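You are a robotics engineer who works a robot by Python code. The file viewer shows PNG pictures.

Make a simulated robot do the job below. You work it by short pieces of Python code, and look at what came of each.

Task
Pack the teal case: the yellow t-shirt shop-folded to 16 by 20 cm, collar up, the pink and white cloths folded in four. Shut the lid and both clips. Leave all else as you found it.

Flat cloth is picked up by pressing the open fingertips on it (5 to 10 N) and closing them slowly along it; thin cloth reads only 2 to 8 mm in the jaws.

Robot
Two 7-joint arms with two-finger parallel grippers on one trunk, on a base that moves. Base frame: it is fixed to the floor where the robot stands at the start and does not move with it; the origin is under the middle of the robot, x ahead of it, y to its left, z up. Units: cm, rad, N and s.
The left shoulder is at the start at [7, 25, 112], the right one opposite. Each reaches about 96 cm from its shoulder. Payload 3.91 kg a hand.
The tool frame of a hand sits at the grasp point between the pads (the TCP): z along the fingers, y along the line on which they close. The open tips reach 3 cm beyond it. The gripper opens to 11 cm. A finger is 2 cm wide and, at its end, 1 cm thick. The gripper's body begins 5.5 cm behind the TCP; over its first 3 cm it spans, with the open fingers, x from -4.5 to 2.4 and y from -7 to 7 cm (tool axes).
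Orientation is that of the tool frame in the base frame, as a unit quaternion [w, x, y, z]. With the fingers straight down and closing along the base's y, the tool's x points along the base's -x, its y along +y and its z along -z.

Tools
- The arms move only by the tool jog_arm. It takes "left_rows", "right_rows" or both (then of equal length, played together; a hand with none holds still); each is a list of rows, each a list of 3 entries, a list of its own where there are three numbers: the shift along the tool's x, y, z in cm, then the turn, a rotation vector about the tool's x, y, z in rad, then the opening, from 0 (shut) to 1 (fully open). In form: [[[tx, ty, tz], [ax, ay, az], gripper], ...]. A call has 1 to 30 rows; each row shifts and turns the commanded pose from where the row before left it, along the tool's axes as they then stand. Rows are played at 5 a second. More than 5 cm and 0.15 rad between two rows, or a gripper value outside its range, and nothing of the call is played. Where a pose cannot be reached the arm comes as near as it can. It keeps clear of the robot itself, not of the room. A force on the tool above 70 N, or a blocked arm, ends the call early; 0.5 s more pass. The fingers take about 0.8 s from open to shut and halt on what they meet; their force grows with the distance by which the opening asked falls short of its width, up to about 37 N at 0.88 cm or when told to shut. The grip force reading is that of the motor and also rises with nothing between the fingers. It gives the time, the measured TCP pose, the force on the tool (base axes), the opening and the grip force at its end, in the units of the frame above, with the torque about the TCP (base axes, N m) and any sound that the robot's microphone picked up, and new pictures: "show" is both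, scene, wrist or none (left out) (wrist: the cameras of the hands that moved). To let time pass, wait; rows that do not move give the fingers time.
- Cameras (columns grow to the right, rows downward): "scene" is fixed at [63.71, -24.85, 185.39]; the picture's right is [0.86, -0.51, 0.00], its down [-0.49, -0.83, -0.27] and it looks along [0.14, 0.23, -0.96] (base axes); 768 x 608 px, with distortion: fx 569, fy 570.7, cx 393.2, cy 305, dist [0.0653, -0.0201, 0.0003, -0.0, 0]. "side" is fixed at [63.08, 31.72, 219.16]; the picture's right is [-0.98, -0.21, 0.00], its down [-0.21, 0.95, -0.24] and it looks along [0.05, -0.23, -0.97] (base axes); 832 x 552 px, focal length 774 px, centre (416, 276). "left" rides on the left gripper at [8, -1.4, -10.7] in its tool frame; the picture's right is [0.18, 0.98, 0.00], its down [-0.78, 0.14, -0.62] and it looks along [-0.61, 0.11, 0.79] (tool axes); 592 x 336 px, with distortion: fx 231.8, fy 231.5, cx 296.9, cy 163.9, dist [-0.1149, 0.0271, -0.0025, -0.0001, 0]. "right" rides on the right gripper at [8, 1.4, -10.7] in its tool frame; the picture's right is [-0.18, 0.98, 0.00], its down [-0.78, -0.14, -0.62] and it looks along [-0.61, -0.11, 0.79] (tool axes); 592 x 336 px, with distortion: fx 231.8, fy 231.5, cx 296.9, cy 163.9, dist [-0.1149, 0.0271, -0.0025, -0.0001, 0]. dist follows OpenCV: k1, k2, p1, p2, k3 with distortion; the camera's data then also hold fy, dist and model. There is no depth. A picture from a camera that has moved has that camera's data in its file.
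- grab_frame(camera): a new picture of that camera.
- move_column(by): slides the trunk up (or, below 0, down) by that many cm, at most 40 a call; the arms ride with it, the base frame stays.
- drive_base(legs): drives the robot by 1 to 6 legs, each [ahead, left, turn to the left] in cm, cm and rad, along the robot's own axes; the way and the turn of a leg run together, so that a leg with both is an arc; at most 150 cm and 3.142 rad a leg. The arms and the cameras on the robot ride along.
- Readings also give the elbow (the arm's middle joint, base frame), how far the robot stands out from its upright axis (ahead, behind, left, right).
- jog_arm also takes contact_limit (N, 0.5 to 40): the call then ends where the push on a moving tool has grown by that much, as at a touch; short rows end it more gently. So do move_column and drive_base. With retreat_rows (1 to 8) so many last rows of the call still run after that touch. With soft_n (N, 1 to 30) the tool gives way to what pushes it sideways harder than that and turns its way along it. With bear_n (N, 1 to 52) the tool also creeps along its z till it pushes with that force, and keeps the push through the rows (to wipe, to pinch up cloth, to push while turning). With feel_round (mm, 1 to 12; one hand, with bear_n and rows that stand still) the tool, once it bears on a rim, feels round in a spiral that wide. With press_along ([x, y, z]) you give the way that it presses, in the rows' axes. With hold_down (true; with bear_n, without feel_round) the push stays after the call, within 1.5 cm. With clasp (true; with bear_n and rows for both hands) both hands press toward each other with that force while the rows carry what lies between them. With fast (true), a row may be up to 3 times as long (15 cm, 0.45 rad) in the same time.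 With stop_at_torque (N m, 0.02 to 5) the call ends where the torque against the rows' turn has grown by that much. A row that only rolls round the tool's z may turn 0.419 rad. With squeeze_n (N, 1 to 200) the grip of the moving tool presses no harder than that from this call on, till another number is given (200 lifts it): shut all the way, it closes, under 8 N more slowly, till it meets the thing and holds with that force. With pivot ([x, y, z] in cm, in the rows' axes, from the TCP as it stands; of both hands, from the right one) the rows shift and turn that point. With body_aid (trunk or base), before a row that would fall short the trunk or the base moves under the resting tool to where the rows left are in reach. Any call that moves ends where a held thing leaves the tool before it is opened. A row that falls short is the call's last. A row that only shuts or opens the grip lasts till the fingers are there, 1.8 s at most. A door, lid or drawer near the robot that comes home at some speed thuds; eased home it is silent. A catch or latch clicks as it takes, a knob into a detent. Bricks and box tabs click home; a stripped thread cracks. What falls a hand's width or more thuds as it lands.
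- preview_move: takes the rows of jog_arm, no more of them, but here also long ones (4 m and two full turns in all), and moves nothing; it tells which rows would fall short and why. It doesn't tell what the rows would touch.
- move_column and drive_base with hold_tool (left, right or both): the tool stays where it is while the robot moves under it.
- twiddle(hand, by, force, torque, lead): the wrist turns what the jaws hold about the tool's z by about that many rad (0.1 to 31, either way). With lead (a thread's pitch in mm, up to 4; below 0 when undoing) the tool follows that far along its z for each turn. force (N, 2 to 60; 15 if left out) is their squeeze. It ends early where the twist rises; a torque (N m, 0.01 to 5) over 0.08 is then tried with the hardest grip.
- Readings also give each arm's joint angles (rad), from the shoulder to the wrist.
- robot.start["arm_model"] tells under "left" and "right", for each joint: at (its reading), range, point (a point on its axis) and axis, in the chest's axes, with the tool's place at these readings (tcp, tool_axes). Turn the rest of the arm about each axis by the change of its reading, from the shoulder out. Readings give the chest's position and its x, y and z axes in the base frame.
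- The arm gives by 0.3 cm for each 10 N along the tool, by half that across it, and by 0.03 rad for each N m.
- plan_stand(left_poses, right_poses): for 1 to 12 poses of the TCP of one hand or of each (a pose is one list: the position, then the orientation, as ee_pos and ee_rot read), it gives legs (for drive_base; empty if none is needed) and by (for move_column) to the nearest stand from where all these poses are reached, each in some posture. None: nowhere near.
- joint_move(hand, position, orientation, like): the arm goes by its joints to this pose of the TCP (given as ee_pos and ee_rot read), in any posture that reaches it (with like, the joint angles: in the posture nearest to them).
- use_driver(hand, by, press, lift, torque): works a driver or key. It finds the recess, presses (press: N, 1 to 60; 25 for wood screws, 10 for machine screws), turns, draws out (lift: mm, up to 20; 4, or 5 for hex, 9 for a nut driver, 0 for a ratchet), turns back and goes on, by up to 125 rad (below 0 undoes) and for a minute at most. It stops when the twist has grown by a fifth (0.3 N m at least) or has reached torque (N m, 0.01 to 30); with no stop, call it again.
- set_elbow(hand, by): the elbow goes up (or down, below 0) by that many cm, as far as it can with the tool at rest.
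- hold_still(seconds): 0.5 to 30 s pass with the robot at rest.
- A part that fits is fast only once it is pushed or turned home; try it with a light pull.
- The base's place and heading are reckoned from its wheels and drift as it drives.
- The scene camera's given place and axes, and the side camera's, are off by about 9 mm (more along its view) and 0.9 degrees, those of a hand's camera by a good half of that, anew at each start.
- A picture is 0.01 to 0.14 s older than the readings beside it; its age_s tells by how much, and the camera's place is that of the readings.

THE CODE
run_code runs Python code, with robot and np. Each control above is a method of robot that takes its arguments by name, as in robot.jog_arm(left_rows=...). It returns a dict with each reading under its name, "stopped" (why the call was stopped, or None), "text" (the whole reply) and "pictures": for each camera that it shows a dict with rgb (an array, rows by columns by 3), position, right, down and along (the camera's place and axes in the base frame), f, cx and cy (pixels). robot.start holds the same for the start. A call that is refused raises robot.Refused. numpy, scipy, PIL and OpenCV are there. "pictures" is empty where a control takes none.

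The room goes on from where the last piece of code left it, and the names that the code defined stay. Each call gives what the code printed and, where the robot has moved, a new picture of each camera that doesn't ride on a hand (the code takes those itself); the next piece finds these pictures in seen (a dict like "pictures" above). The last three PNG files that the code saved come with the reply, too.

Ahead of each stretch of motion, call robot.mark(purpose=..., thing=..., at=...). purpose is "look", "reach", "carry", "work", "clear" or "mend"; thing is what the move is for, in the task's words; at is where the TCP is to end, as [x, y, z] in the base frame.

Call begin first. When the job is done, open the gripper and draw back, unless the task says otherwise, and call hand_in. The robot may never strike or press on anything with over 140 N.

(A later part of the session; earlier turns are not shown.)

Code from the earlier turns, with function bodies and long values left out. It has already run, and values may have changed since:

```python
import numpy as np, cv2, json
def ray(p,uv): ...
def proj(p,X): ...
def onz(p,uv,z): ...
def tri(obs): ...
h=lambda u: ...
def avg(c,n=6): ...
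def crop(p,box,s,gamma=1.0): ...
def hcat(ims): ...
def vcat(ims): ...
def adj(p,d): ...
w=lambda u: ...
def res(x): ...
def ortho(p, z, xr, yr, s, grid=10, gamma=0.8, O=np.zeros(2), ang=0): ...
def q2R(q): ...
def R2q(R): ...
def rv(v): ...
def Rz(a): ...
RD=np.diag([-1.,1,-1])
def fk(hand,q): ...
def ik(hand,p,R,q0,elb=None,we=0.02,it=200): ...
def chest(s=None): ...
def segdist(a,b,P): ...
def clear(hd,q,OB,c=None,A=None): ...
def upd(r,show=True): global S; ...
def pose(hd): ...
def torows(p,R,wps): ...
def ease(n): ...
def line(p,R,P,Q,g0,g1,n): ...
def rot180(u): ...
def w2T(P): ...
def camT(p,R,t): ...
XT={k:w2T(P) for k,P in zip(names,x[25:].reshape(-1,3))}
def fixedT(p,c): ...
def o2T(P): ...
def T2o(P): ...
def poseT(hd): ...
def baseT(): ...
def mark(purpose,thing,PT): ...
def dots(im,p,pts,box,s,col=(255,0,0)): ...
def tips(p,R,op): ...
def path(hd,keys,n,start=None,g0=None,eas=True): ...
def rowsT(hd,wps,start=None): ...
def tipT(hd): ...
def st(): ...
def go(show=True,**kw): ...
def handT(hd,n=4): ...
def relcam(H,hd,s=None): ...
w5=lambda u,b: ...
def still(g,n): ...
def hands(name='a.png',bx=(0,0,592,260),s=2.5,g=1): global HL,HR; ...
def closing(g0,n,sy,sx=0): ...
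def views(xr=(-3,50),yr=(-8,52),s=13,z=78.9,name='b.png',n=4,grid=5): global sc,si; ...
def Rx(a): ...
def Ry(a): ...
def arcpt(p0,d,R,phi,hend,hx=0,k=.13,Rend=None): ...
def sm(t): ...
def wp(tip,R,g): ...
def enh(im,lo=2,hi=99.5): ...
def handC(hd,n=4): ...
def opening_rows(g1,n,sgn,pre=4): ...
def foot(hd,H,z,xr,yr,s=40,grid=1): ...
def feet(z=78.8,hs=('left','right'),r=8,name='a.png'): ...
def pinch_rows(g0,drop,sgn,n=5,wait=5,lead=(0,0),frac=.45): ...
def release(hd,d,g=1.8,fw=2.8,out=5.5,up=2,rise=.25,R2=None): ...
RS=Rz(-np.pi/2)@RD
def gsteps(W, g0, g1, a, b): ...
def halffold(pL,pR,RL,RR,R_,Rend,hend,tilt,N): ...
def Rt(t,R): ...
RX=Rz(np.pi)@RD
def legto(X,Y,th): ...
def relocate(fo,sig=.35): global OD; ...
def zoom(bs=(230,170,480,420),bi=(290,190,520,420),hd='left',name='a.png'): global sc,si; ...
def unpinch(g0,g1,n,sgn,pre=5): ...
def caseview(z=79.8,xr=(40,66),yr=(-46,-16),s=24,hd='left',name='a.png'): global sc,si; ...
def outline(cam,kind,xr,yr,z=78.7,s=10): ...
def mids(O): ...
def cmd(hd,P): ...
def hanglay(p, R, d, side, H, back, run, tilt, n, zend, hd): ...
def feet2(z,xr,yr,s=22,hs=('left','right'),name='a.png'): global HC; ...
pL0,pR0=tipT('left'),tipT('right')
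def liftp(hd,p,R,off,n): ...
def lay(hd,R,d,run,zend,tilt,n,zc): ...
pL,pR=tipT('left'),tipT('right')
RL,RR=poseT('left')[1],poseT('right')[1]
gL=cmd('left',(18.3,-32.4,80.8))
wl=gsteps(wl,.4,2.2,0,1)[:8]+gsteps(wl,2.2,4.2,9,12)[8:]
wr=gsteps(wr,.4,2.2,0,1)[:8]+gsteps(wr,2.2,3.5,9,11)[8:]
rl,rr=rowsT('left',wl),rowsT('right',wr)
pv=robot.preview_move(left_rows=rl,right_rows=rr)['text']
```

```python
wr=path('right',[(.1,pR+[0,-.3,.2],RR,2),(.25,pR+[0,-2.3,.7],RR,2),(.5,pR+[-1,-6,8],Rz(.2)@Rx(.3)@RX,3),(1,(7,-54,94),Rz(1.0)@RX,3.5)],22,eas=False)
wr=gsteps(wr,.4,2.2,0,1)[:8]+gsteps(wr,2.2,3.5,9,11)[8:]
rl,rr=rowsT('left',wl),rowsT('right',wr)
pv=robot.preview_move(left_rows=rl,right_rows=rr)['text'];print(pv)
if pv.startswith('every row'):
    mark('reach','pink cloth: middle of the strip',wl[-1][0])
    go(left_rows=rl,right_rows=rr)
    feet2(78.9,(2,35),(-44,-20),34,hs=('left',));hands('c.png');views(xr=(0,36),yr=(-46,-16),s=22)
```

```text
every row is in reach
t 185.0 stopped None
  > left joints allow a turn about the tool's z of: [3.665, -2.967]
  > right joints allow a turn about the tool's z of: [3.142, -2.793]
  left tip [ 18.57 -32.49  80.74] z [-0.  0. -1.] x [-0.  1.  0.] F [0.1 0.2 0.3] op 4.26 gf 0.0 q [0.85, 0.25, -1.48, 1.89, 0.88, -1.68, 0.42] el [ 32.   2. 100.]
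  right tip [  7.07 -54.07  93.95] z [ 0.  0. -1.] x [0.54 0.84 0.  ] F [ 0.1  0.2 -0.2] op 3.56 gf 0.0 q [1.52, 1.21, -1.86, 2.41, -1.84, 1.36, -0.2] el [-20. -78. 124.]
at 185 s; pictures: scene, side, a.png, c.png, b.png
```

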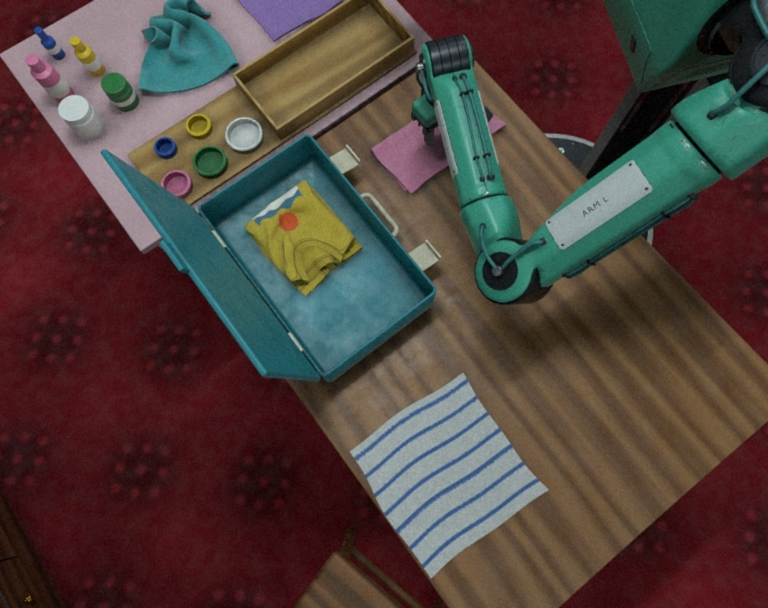

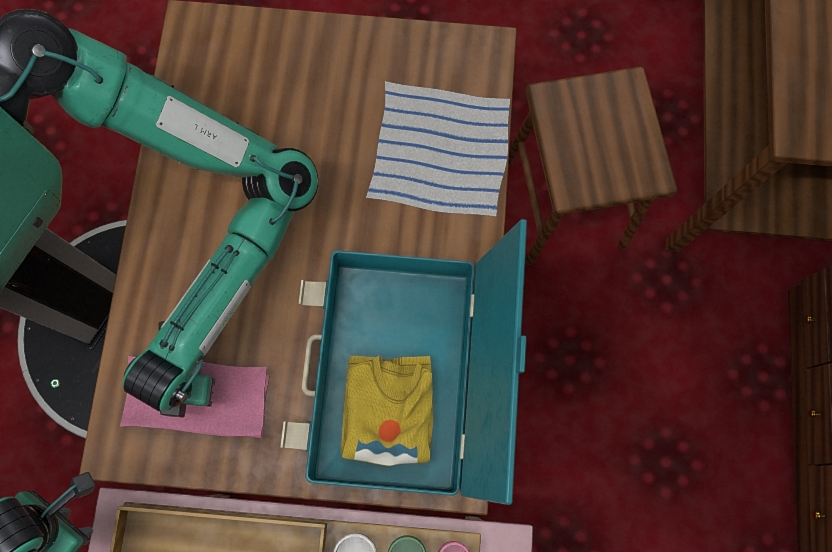

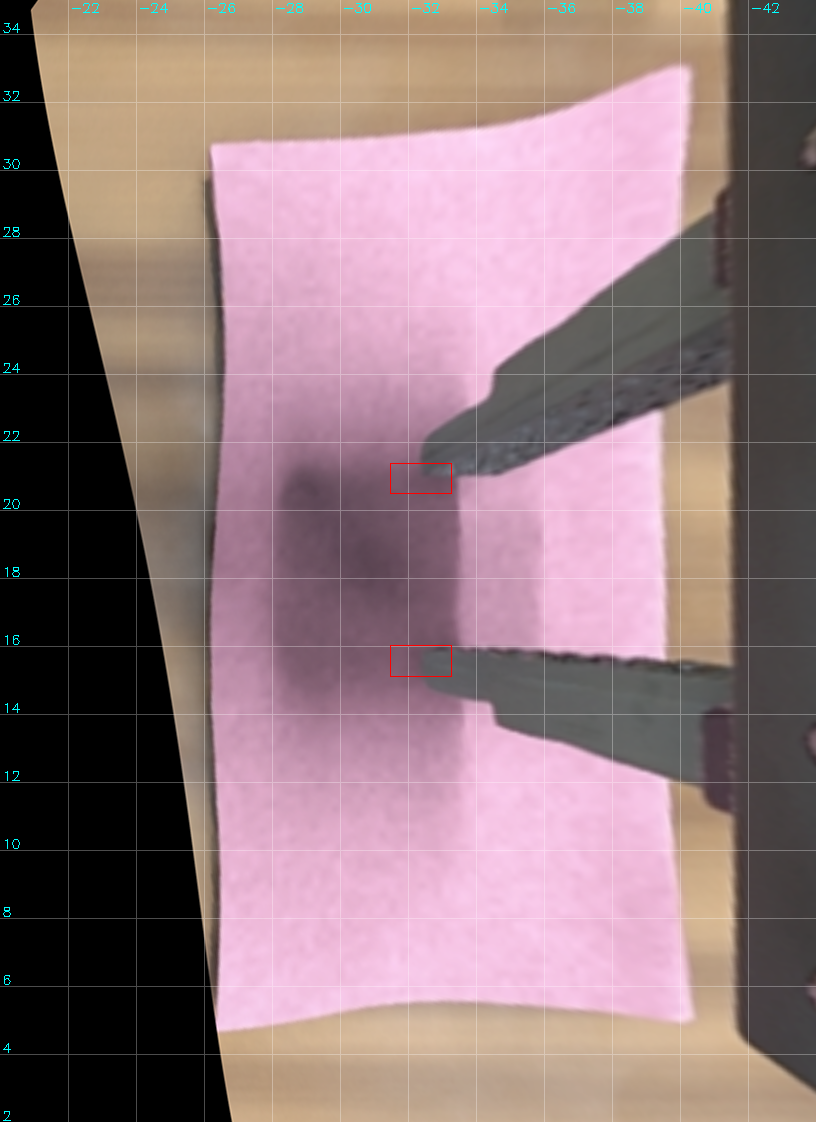

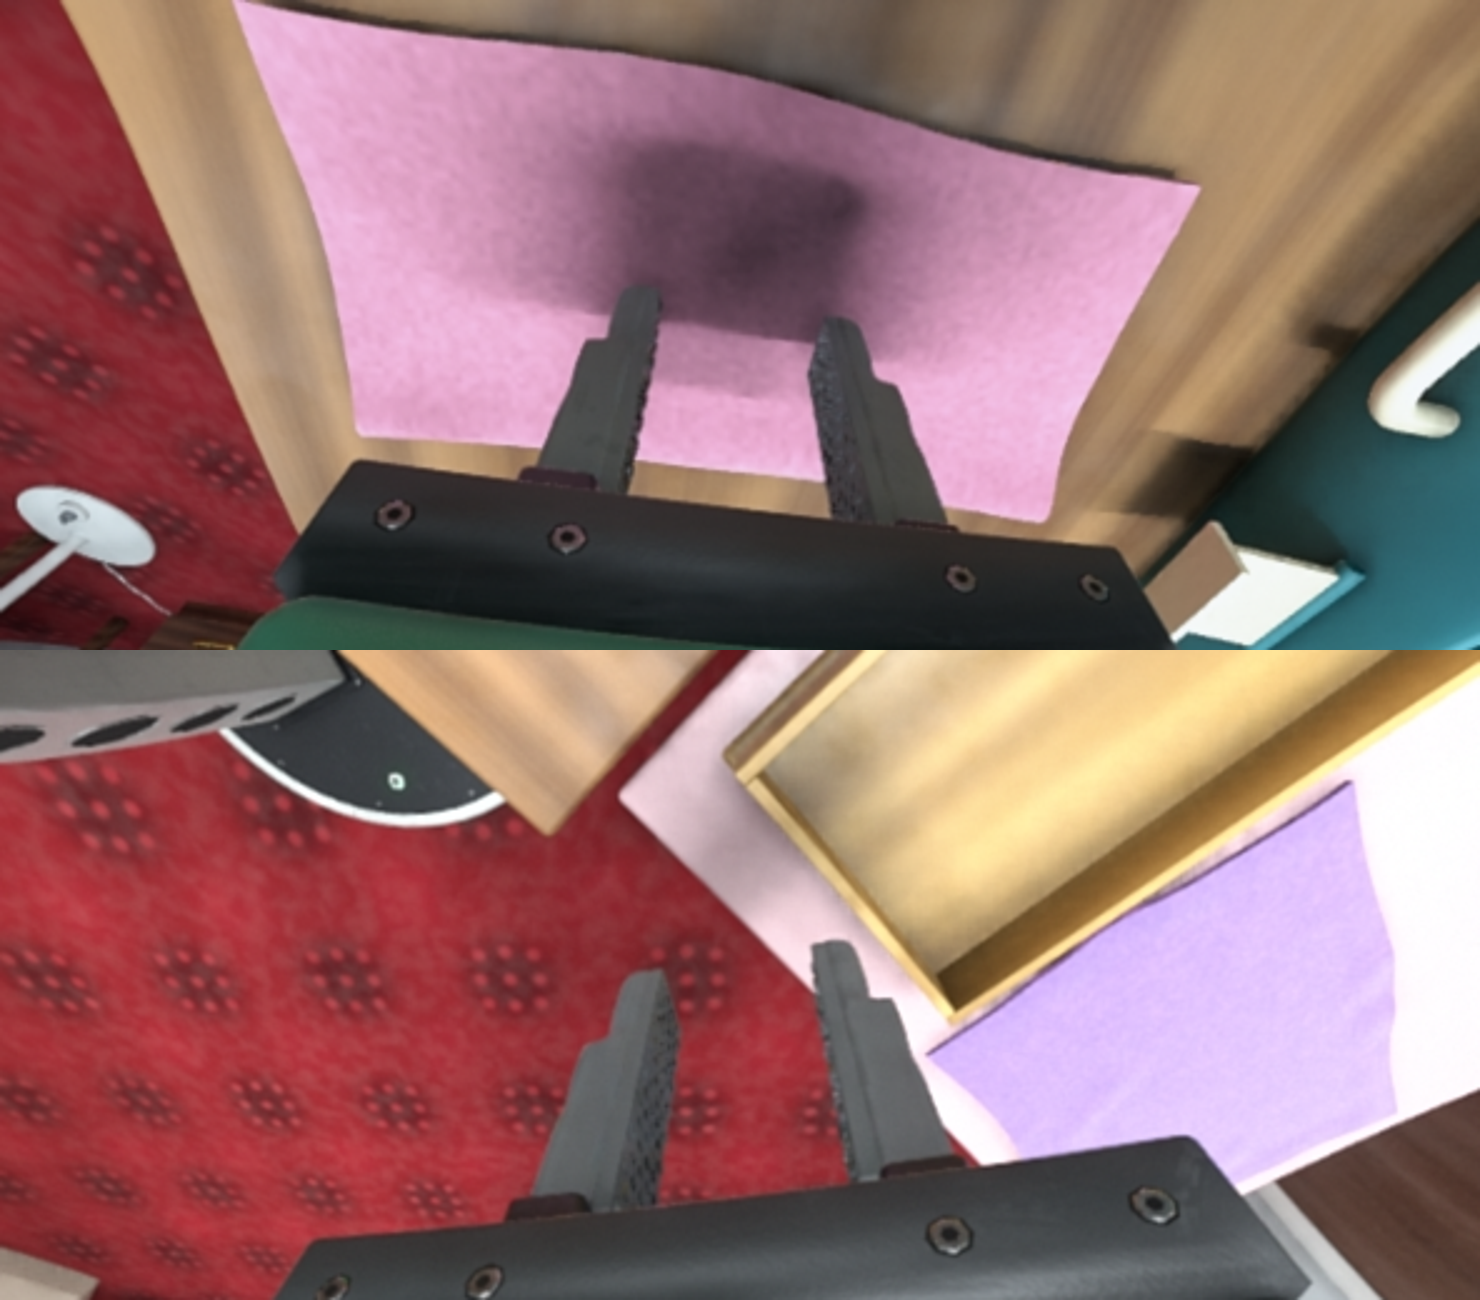

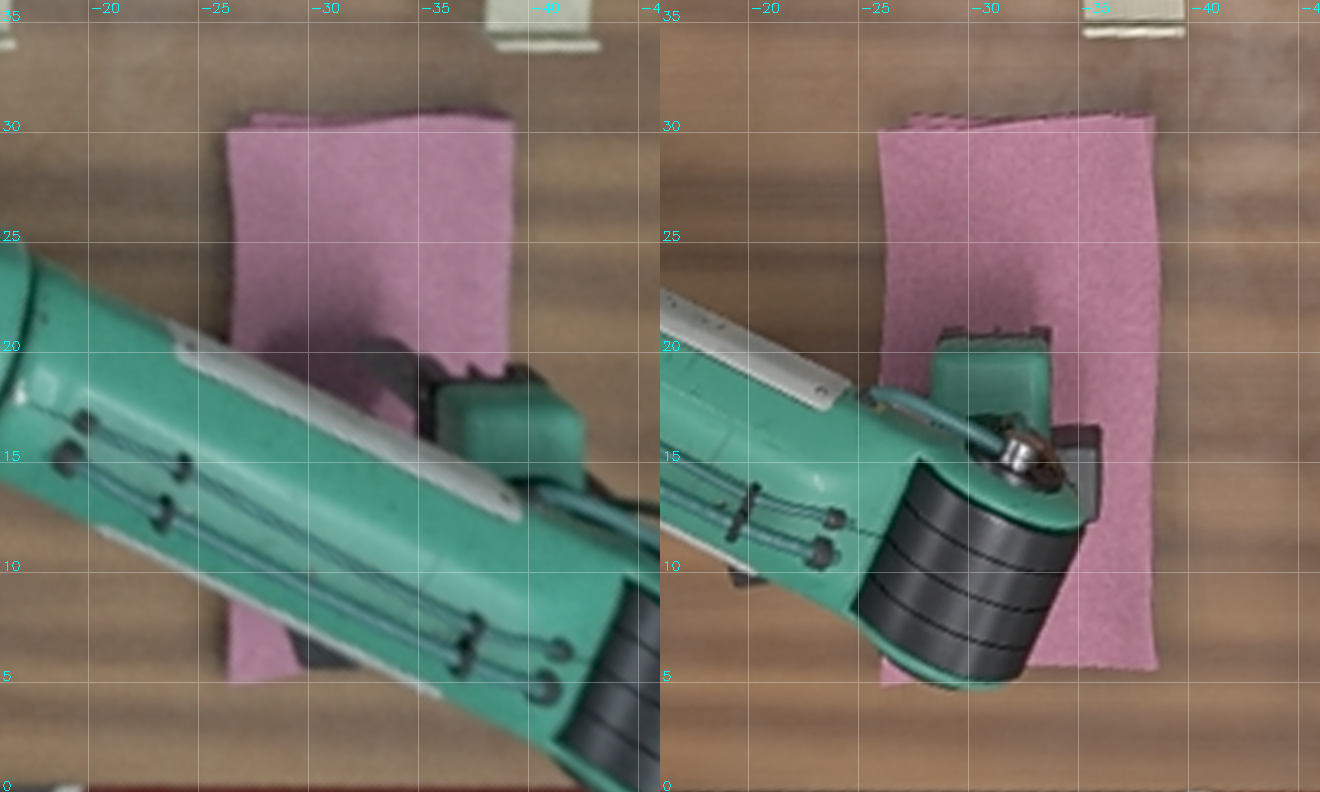

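```python
mark('work','pink cloth: pinch the middle of the strip',(18.5,-32.6,81.8))
go(left_rows=[[[-.1,-.05,.65],[0,0,0],4.2/11],[[-.05,0,.4],[0,0,0],4.2/11]]+still(4.2,6)+closing(4.2,9,0),bear_n=9)
HL=handT('left');crop(HL,(60,0,520,220),3).save('a.png');views(xr=(0,36),yr=(-46,-16),s=22)
```

```text
t 190.6 stopped None
  > left joints allow a turn about the tool's z of: [3.665, -3.316]
  left tip [ 18.57 -32.66  78.84] z [ 0.    0.01 -1.  ] x [-0.    1.    0.01] F [1.  0.5 9.3] op 0.73 gf 37.5 q [0.83, 0.24, -1.5, 1.85, 0.85, -1.65, 0.41] el [ 32.   2. 100.]
  right tip [  7.08 -53.99  93.96] z [ 0.  0. -1.] x [0.54 0.84 0.  ] F [-0.   0.3 -0.2] op 3.56 gf 0.1 q [1.52, 1.21, -1.86, 2.41, -1.84, 1.36, -0.2] el [-19. -79. 124.]
at 191 s; pictures: scene, side, a.png, b.png
```

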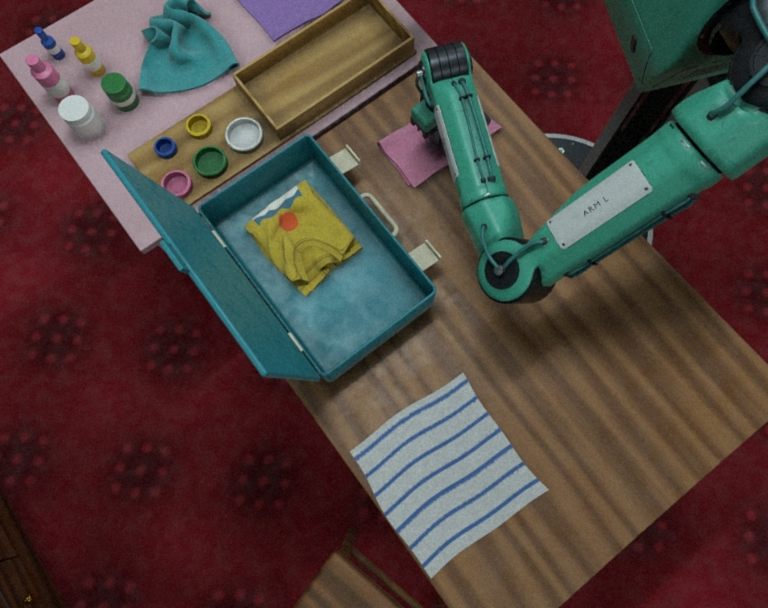

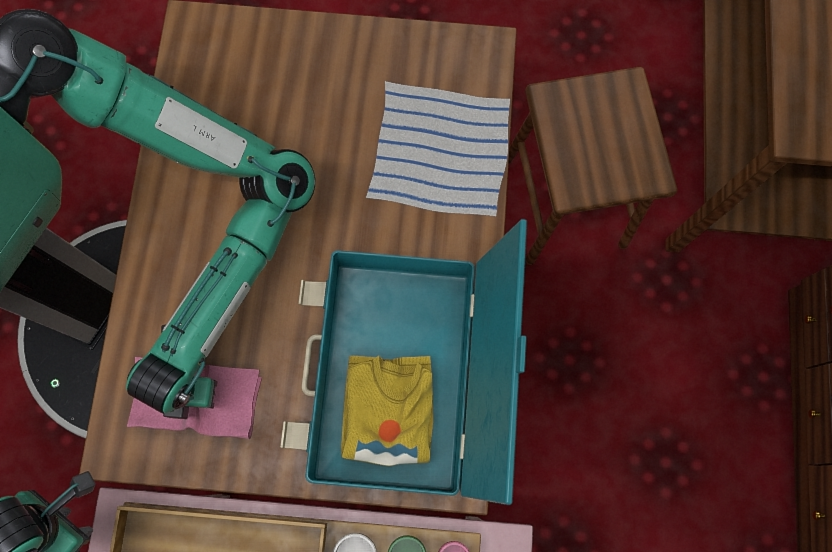

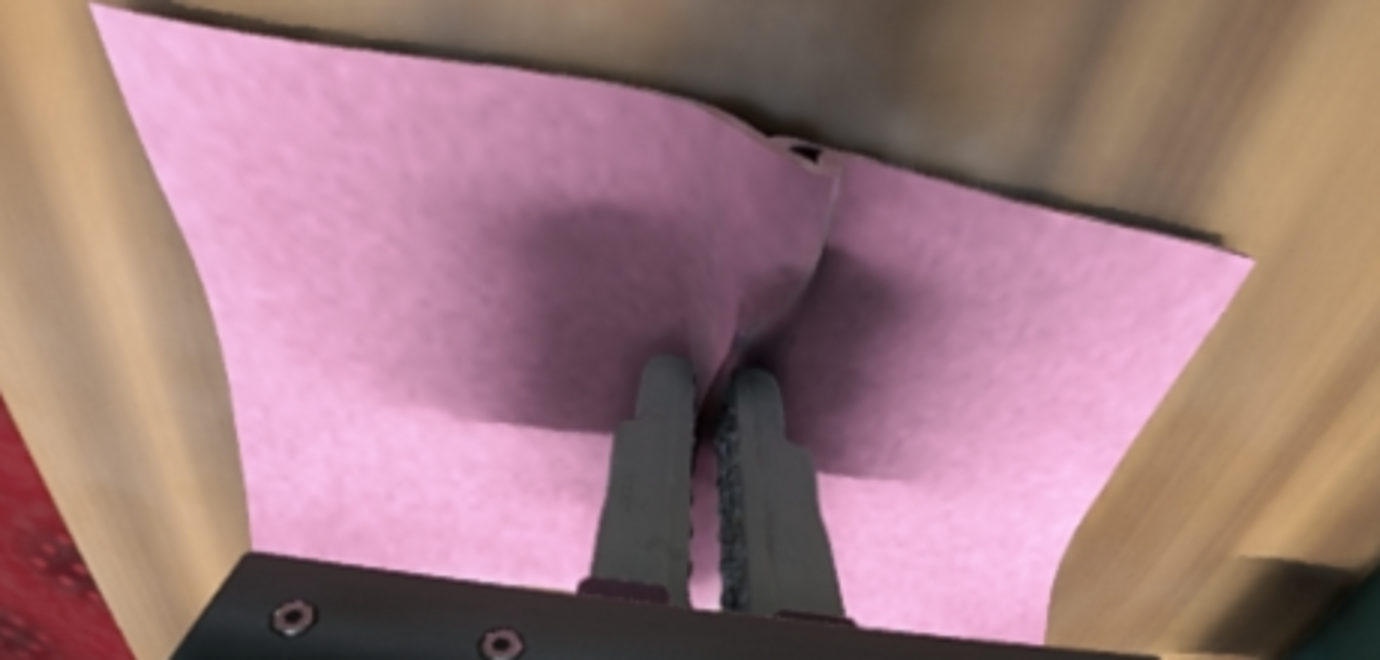

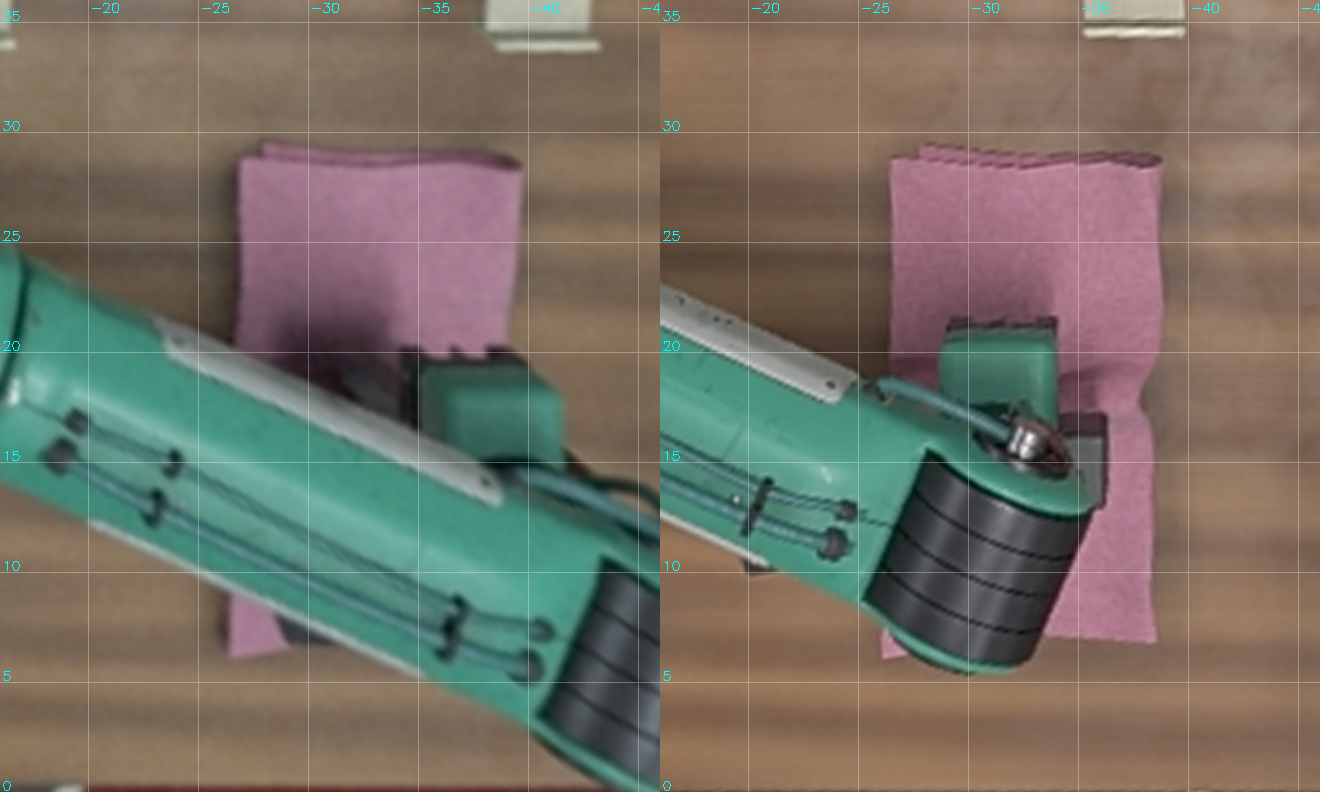

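```python
p=tipT('left');YC=-13.7
wl=path('left',[(.17,p+[0,0,6],RS,0),(.38,p+[1,1.5,15],RS,0),(.62,(29,-22,101),RS,0),(.84,(41.5,-14.5,101.5),RS,0),(1,cmd('left',(44.8,YC,96)),RS,0)],28);wl=gsteps(wl,0,0,0,1)
rl=rowsT('left',wl)
pv=robot.preview_move(left_rows=rl)['text'];print(pv)
if pv.startswith('every row'):
    mark('carry','pink cloth to the teal case',wl[-1][0])
    go(left_rows=rl)
    zoom(bs=(270,170,520,420),bi=(250,200,480,430))
```

```text
every row is in reach
t 197.2 stopped None
  > left joints allow a turn about the tool's z of: [2.793, -3.142]
  left tip [ 45.17 -13.74  95.56] z [ 0.  0. -1.] x [0. 1. 0.] F [0.1 0.2 0. ] op 0.7 gf 37.3 q [1.24, 0.86, -1.36, 1.89, 1.35, -1.59, -0.14] el [ 38.  23. 117.]
  right tip [  7.11 -53.93  93.96] z [-0.  0. -1.] x [0.54 0.84 0.  ] F [ 0.4 -0.1  0.1] op 3.56 gf 0.1 q [1.52, 1.21, -1.86, 2.41, -1.84, 1.36, -0.2] el [-20. -78. 124.]
at 199 s; pictures: scene, side, a.png
```

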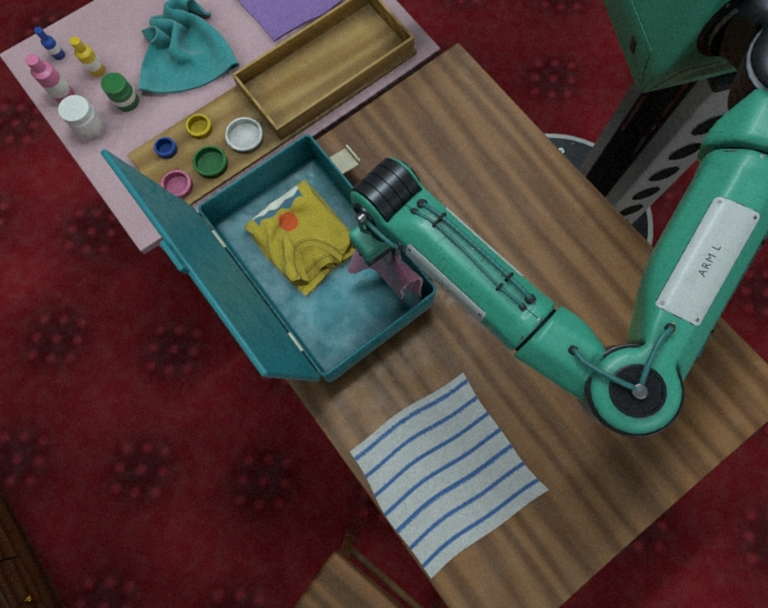

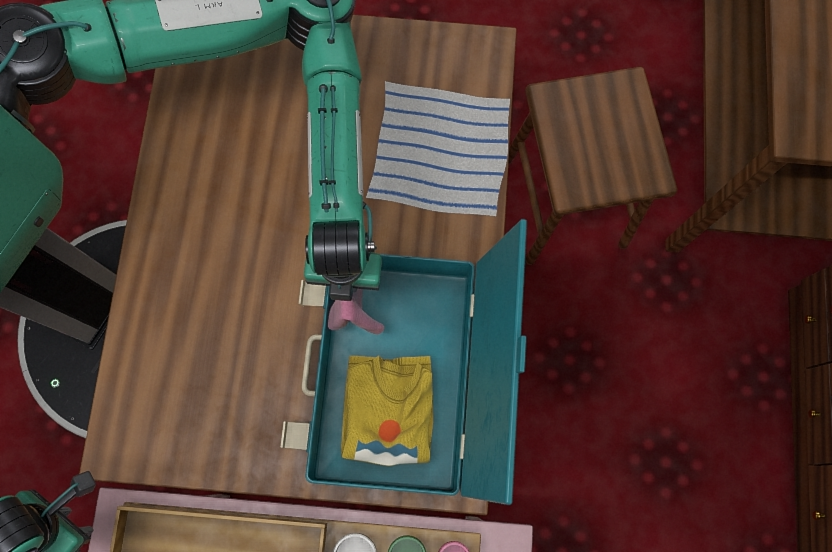

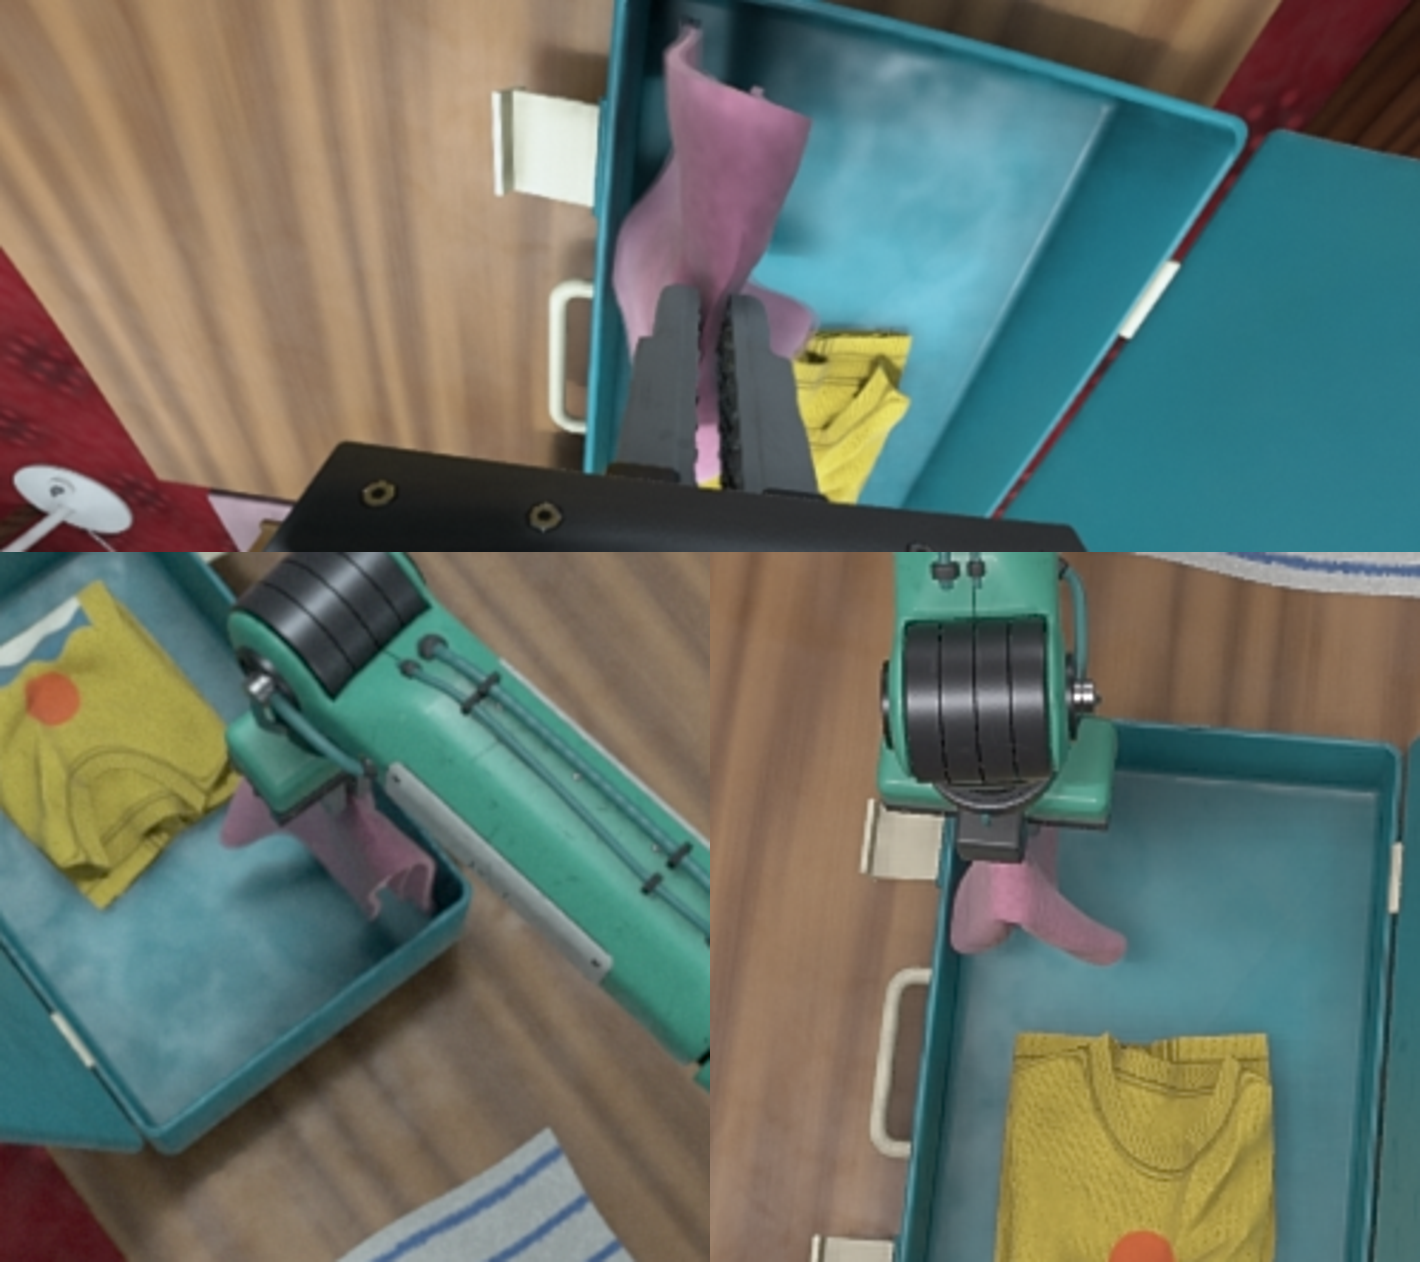

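```python
XP=48.4
p=tipT('left')
wl=path('left',[(.3,(46.5,-12,100.3),Rz(.4)@RS,0),(.7,(48.3,1,100.5),Rz(1.25)@RS,0),(1,cmd('left',(XP,3.5,93.5)),RD,0)],17);wl=gsteps(wl,0,0,0,1)
rl=rowsT('left',wl)
pv=robot.preview_move(left_rows=rl)['text'];print(pv)
if pv.startswith('every row'):
    mark('carry','pink cloth into the teal case',(XP,-18.5,83))
    go(left_rows=rl)
    zoom(bs=(300,200,550,450),bi=(250,130,480,360))
```

```text
TOO LONG left 3.4737014408264852 0.1712
every row is in reach
Traceback (most recent call last):
  File "code62", line 9, in <module>
    go(left_rows=rl)
    ~~^^^^^^^^^^^^^^
  File "code17", line 23, in go
    r=robot.jog_arm(**kw);upd(r,False)
Refused: row 7 steps farther than a row can; nothing moved
at 199 s; pictures: scene, side
```

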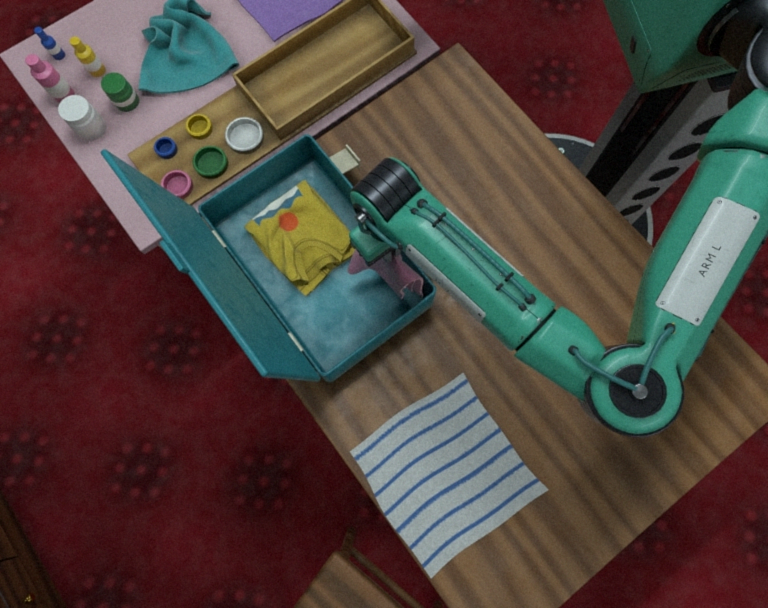

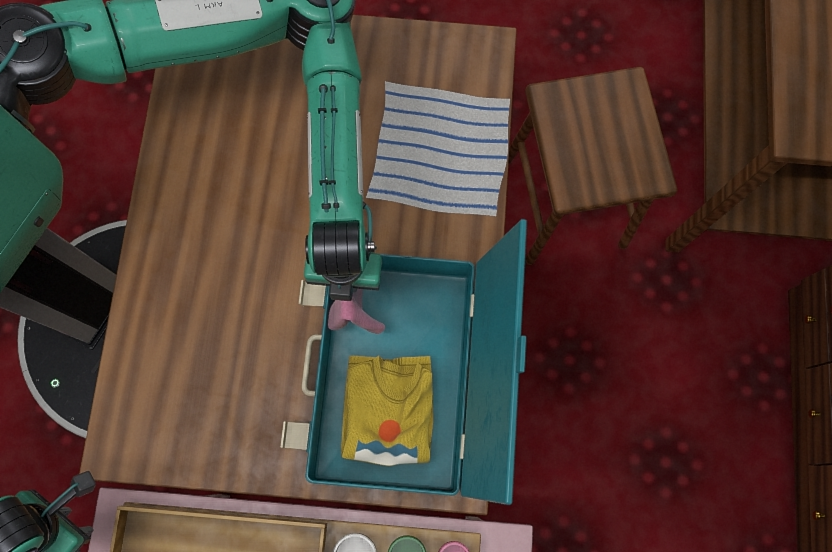

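```python
import inspect
st()
print(XT)
```

```text
left tip [ 45.17 -13.74  95.56] z [ 0.  0. -1.] x [0. 1. 0.] F [0.1 0.2 0. ] op 0.7 gf 37.3 q [1.24, 0.86, -1.36, 1.89, 1.35, -1.59, -0.14] el [ 38.  23. 117.]
  right tip [  7.11 -53.93  93.96] z [-0.  0. -1.] x [0.54 0.84 0.  ] F [ 0.4 -0.1  0.1] op 3.56 gf 0.1 q [1.52, 1.21, -1.86, 2.41, -1.84, 1.36, -0.2] el [-20. -78. 124.]
{'pink far-left': array([  3.72745365, -38.82193816,  78.70836714]), 'pink far-right': array([  2.92971001, -14.04913888,  78.70112747]), 'pink near-right': array([ 28.00384328, -13.41503477,  78.71584494]), 'pink near-left': array([ 28.93045817, -38.23341962,  78.69886318]), 'white far-left': array([44.85868962,  8.25241543, 78.68413572]), 'white far-right': array([46.23514568, 33.11477866, 78.66521344]), 'white near-right': array([71.37618509, 31.46943099, 78.70494145]), 'white near-left': array([70.0966784 ,  6.65607217, 78.70125031]), 'hem L': array([ 3.3160785 ,  6.37748961, 78.76743975]), 'hem R': array([ 3.39038443, 36.34542594, 78.75062371]), 'slvL low': array([24.72350611,  2.58864698, 78.80386241]), 'slvL top': array([33.19438457, -2.69455365, 78.97307928]), 'pitL': array([26.4369936 ,  6.13601516, 78.89587846]), 'slvR low': array([24.83200679, 39.96883318, 78.92824197]), 'slvR top': array([33.07478149, 45.17079071, 79.0284543 ]), 'pitR': array([26.18393336, 36.3013701 , 78.89383774]), 'colL': array([43.17381682, 16.11933806, 78.69643069]), 'colR': array([43.20596352, 26.47123124, 78.72376374]), 'clipL a': array([ 35.28626641, -39.90314252,  84.50453317]), 'clipL b': array([ 35.43125311, -35.6650066 ,  84.93750098]), 'clipR a': array([ 35.31460137, -14.83196837,  84.03630811]), 'clipR b': array([ 35.53781364, -10.6904832 ,  85.07205428]), 'hingeL a': array([ 65.95624132, -39.27938217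,  87.80021071]), 'hingeL b': array([ 65.95588377, -35.4443782 ,  87.65660505]), 'hingeR a': array([ 65.8921682 , -15.24528281,  87.76160516]), 'hingeR b': array([ 65.95724664, -11.31880327,  87.7518071 ]), 'table near-right': array([71.74612591, 47.55392772, 78.5239282 ]), 'table near-left': array([ 71.58610642, -47.9292333 ,  78.5104594 ]), 'pinkcap': array([ 66.19254311, -56.13812512,  80.51938285]), 'table far-left': array([ -0.09151487, -48.07114042,  78.24218274])}
at 199 s; pictures: none, as the robot has not moved
```

```python
sc=fixedT(avg('scene',4),'scene');si=fixedT(avg('side',4),'side')
hcat([crop(sc,(0,0,768,608),1.1),crop(si,(0,0,832,552),1.1)]).save('a.png')
zoom(name='b.png')
XP=48.4; wl=path('left',[(.3,(46.5,-12,100.3),Rz(.4)@RS,0),(.7,(48.3,1,100.5),Rz(1.25)@RS,0),(1,cmd('left',(XP,3.5,93.5)),RD,0)],22)
wl=gsteps(wl,0,0,0,1)
rl=rowsT('left',wl)
print(robot.preview_move(left_rows=rl)['text'])
```

```text
every row is in reach
at 199 s; pictures: scene, side, a.png, b.png
```

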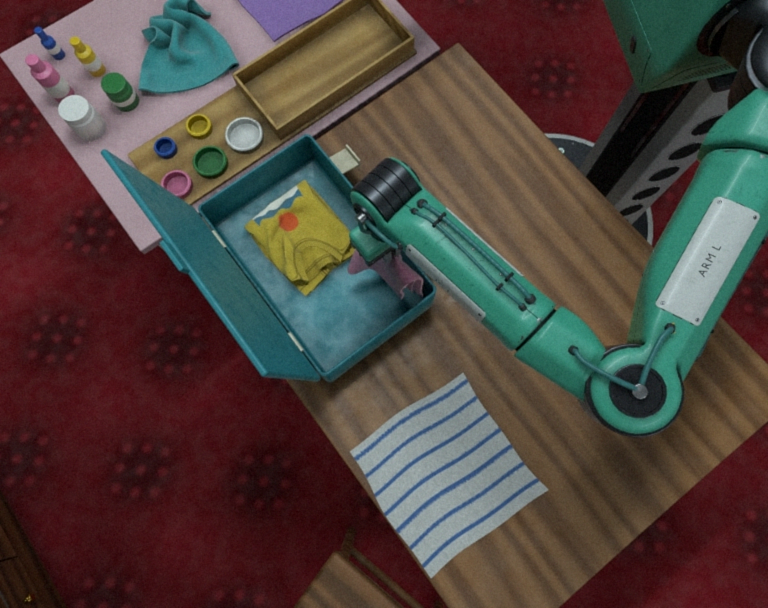

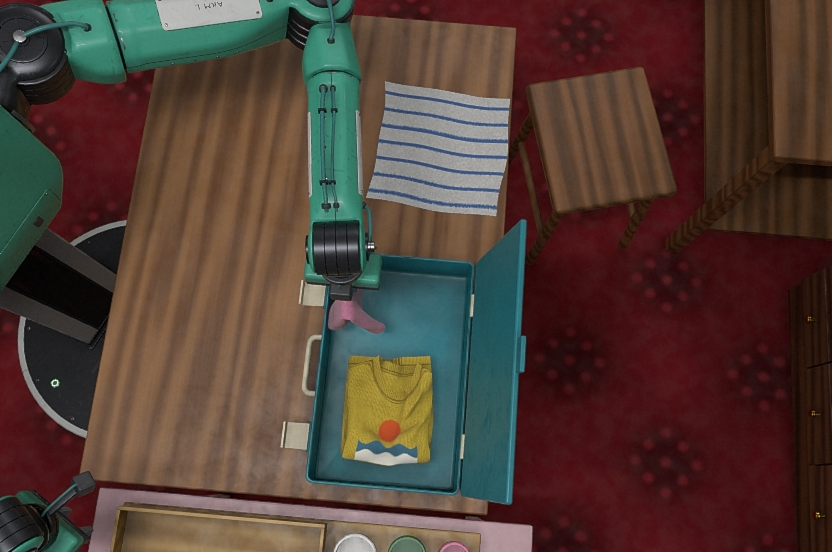

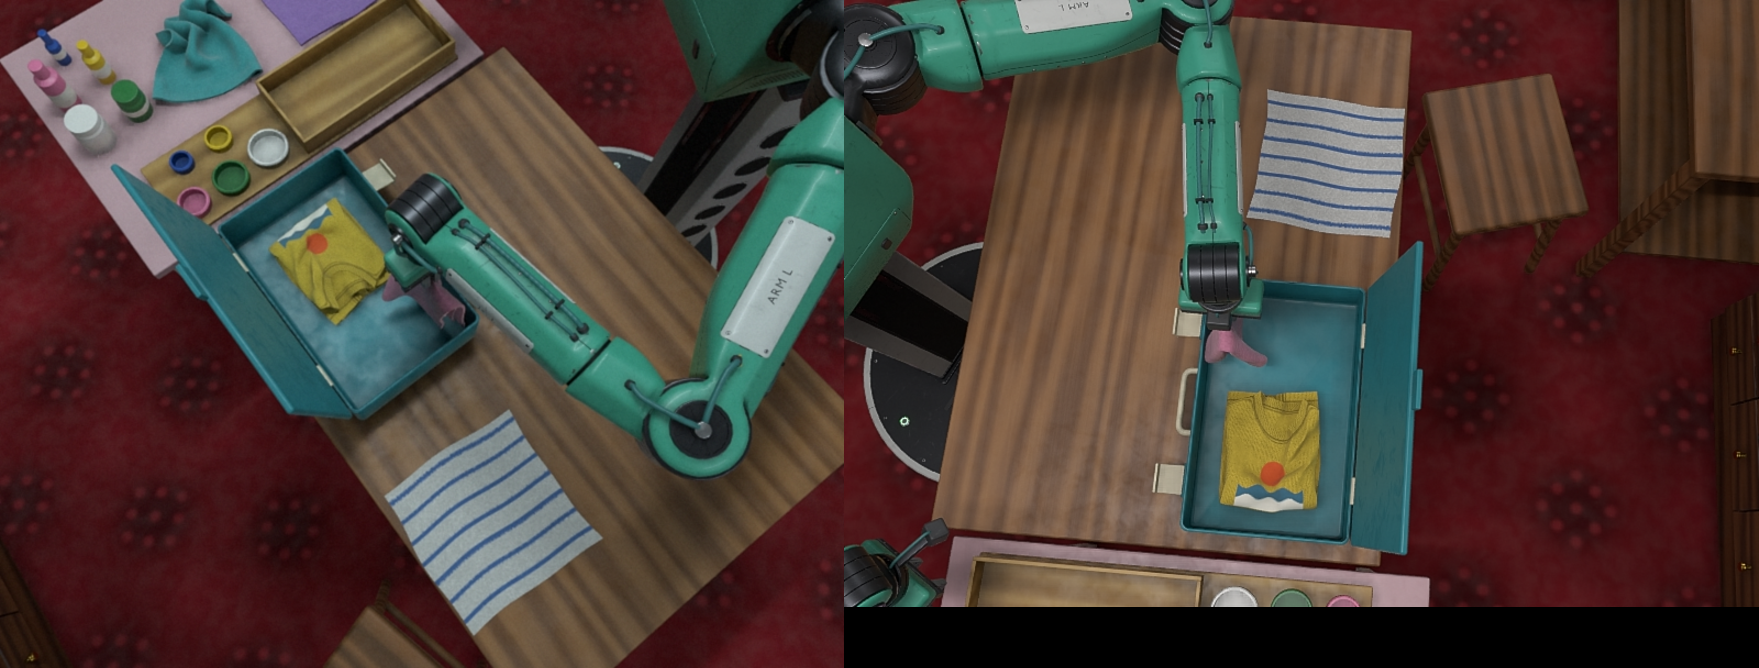

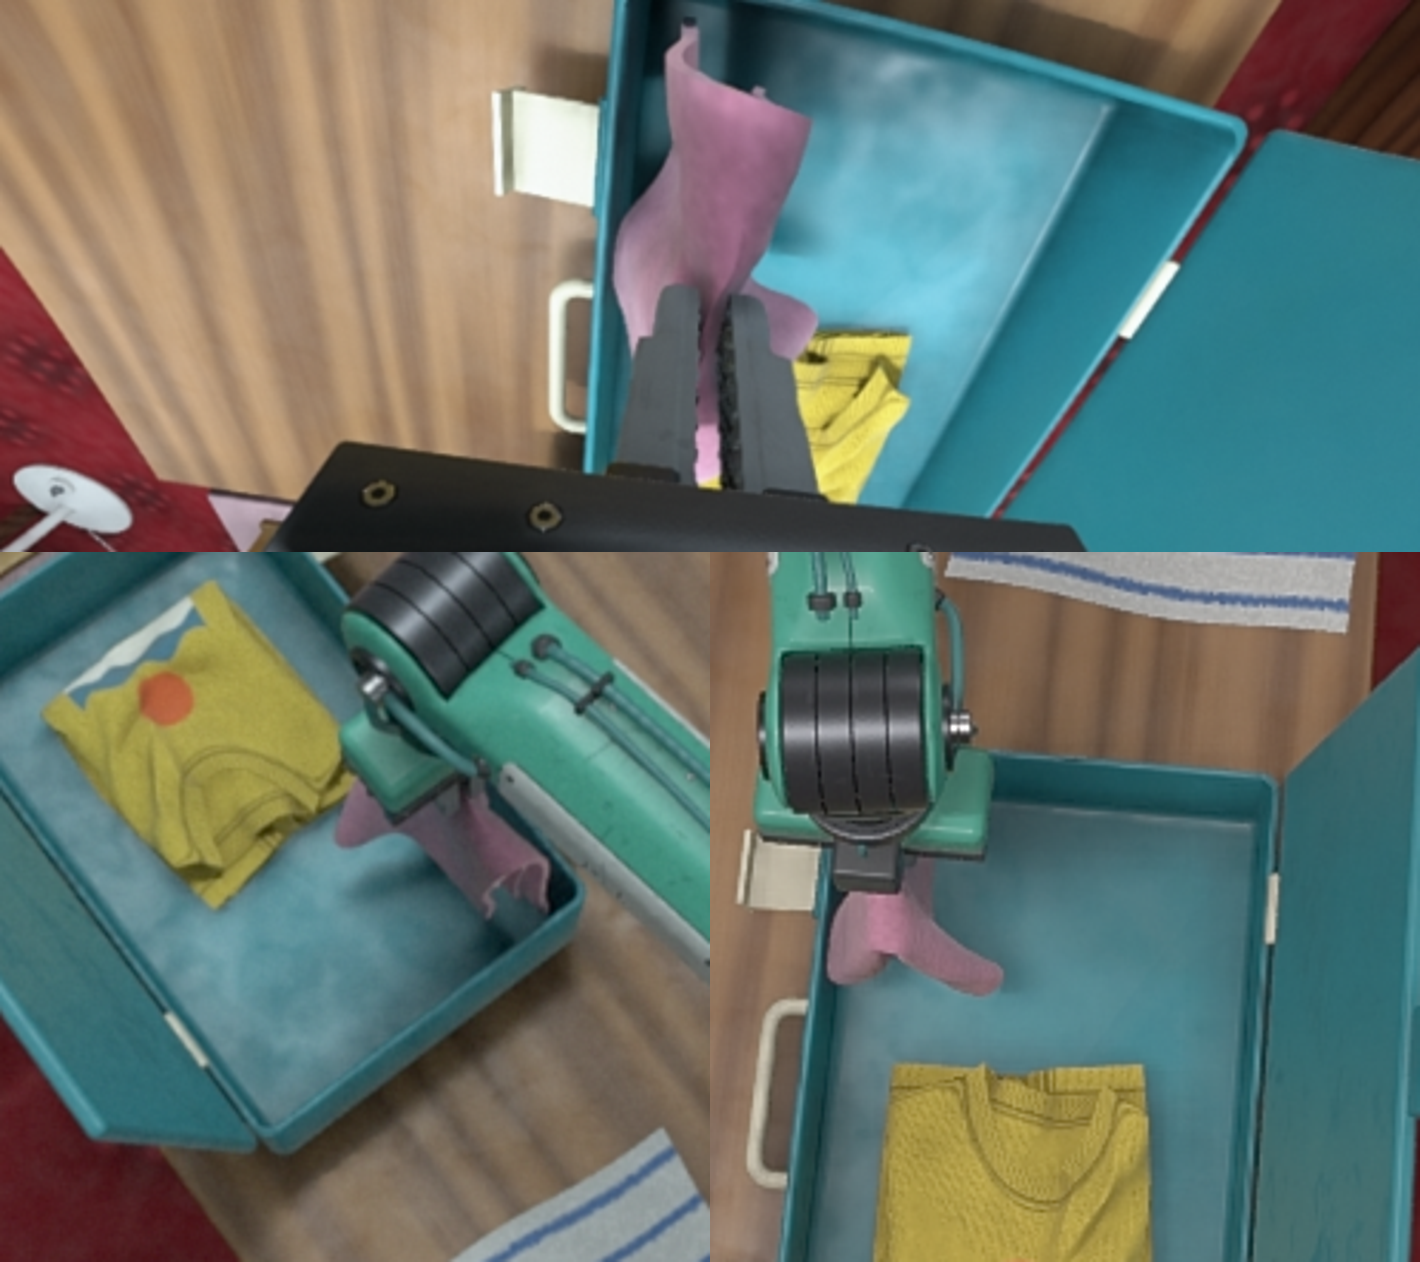

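```python
mark('carry','pink cloth',(XP,3.5,96.5))
r=go(left_rows=rl)
zoom(name='b.png',bs=(280,220,530,470),bi=(270,130,500,360))
```

```text
t 203.9 stopped None
  > left joints allow a turn about the tool's z of: [4.014, -1.92]
  left tip [48.63  3.45 93.48] z [-0.  0. -1.] x [-1. -0.  0.] F [ 0.3  0.2 -0.1] op 0.67 gf 37.0 q [1.13, 1.24, -1.31, 1.91, 1.38, -1.47, 1.09] el [ 30.  35. 120.]
  right tip [  7.13 -53.89  93.97] z [-0.  0. -1.] x [0.54 0.84 0.  ] F [ 0.4 -0.1  0.4] op 3.56 gf 0.2 q [1.52, 1.21, -1.86, 2.41, -1.84, 1.36, -0.2] el [-20. -78. 124.]
at 205 s; pictures: scene, side, b.png
```

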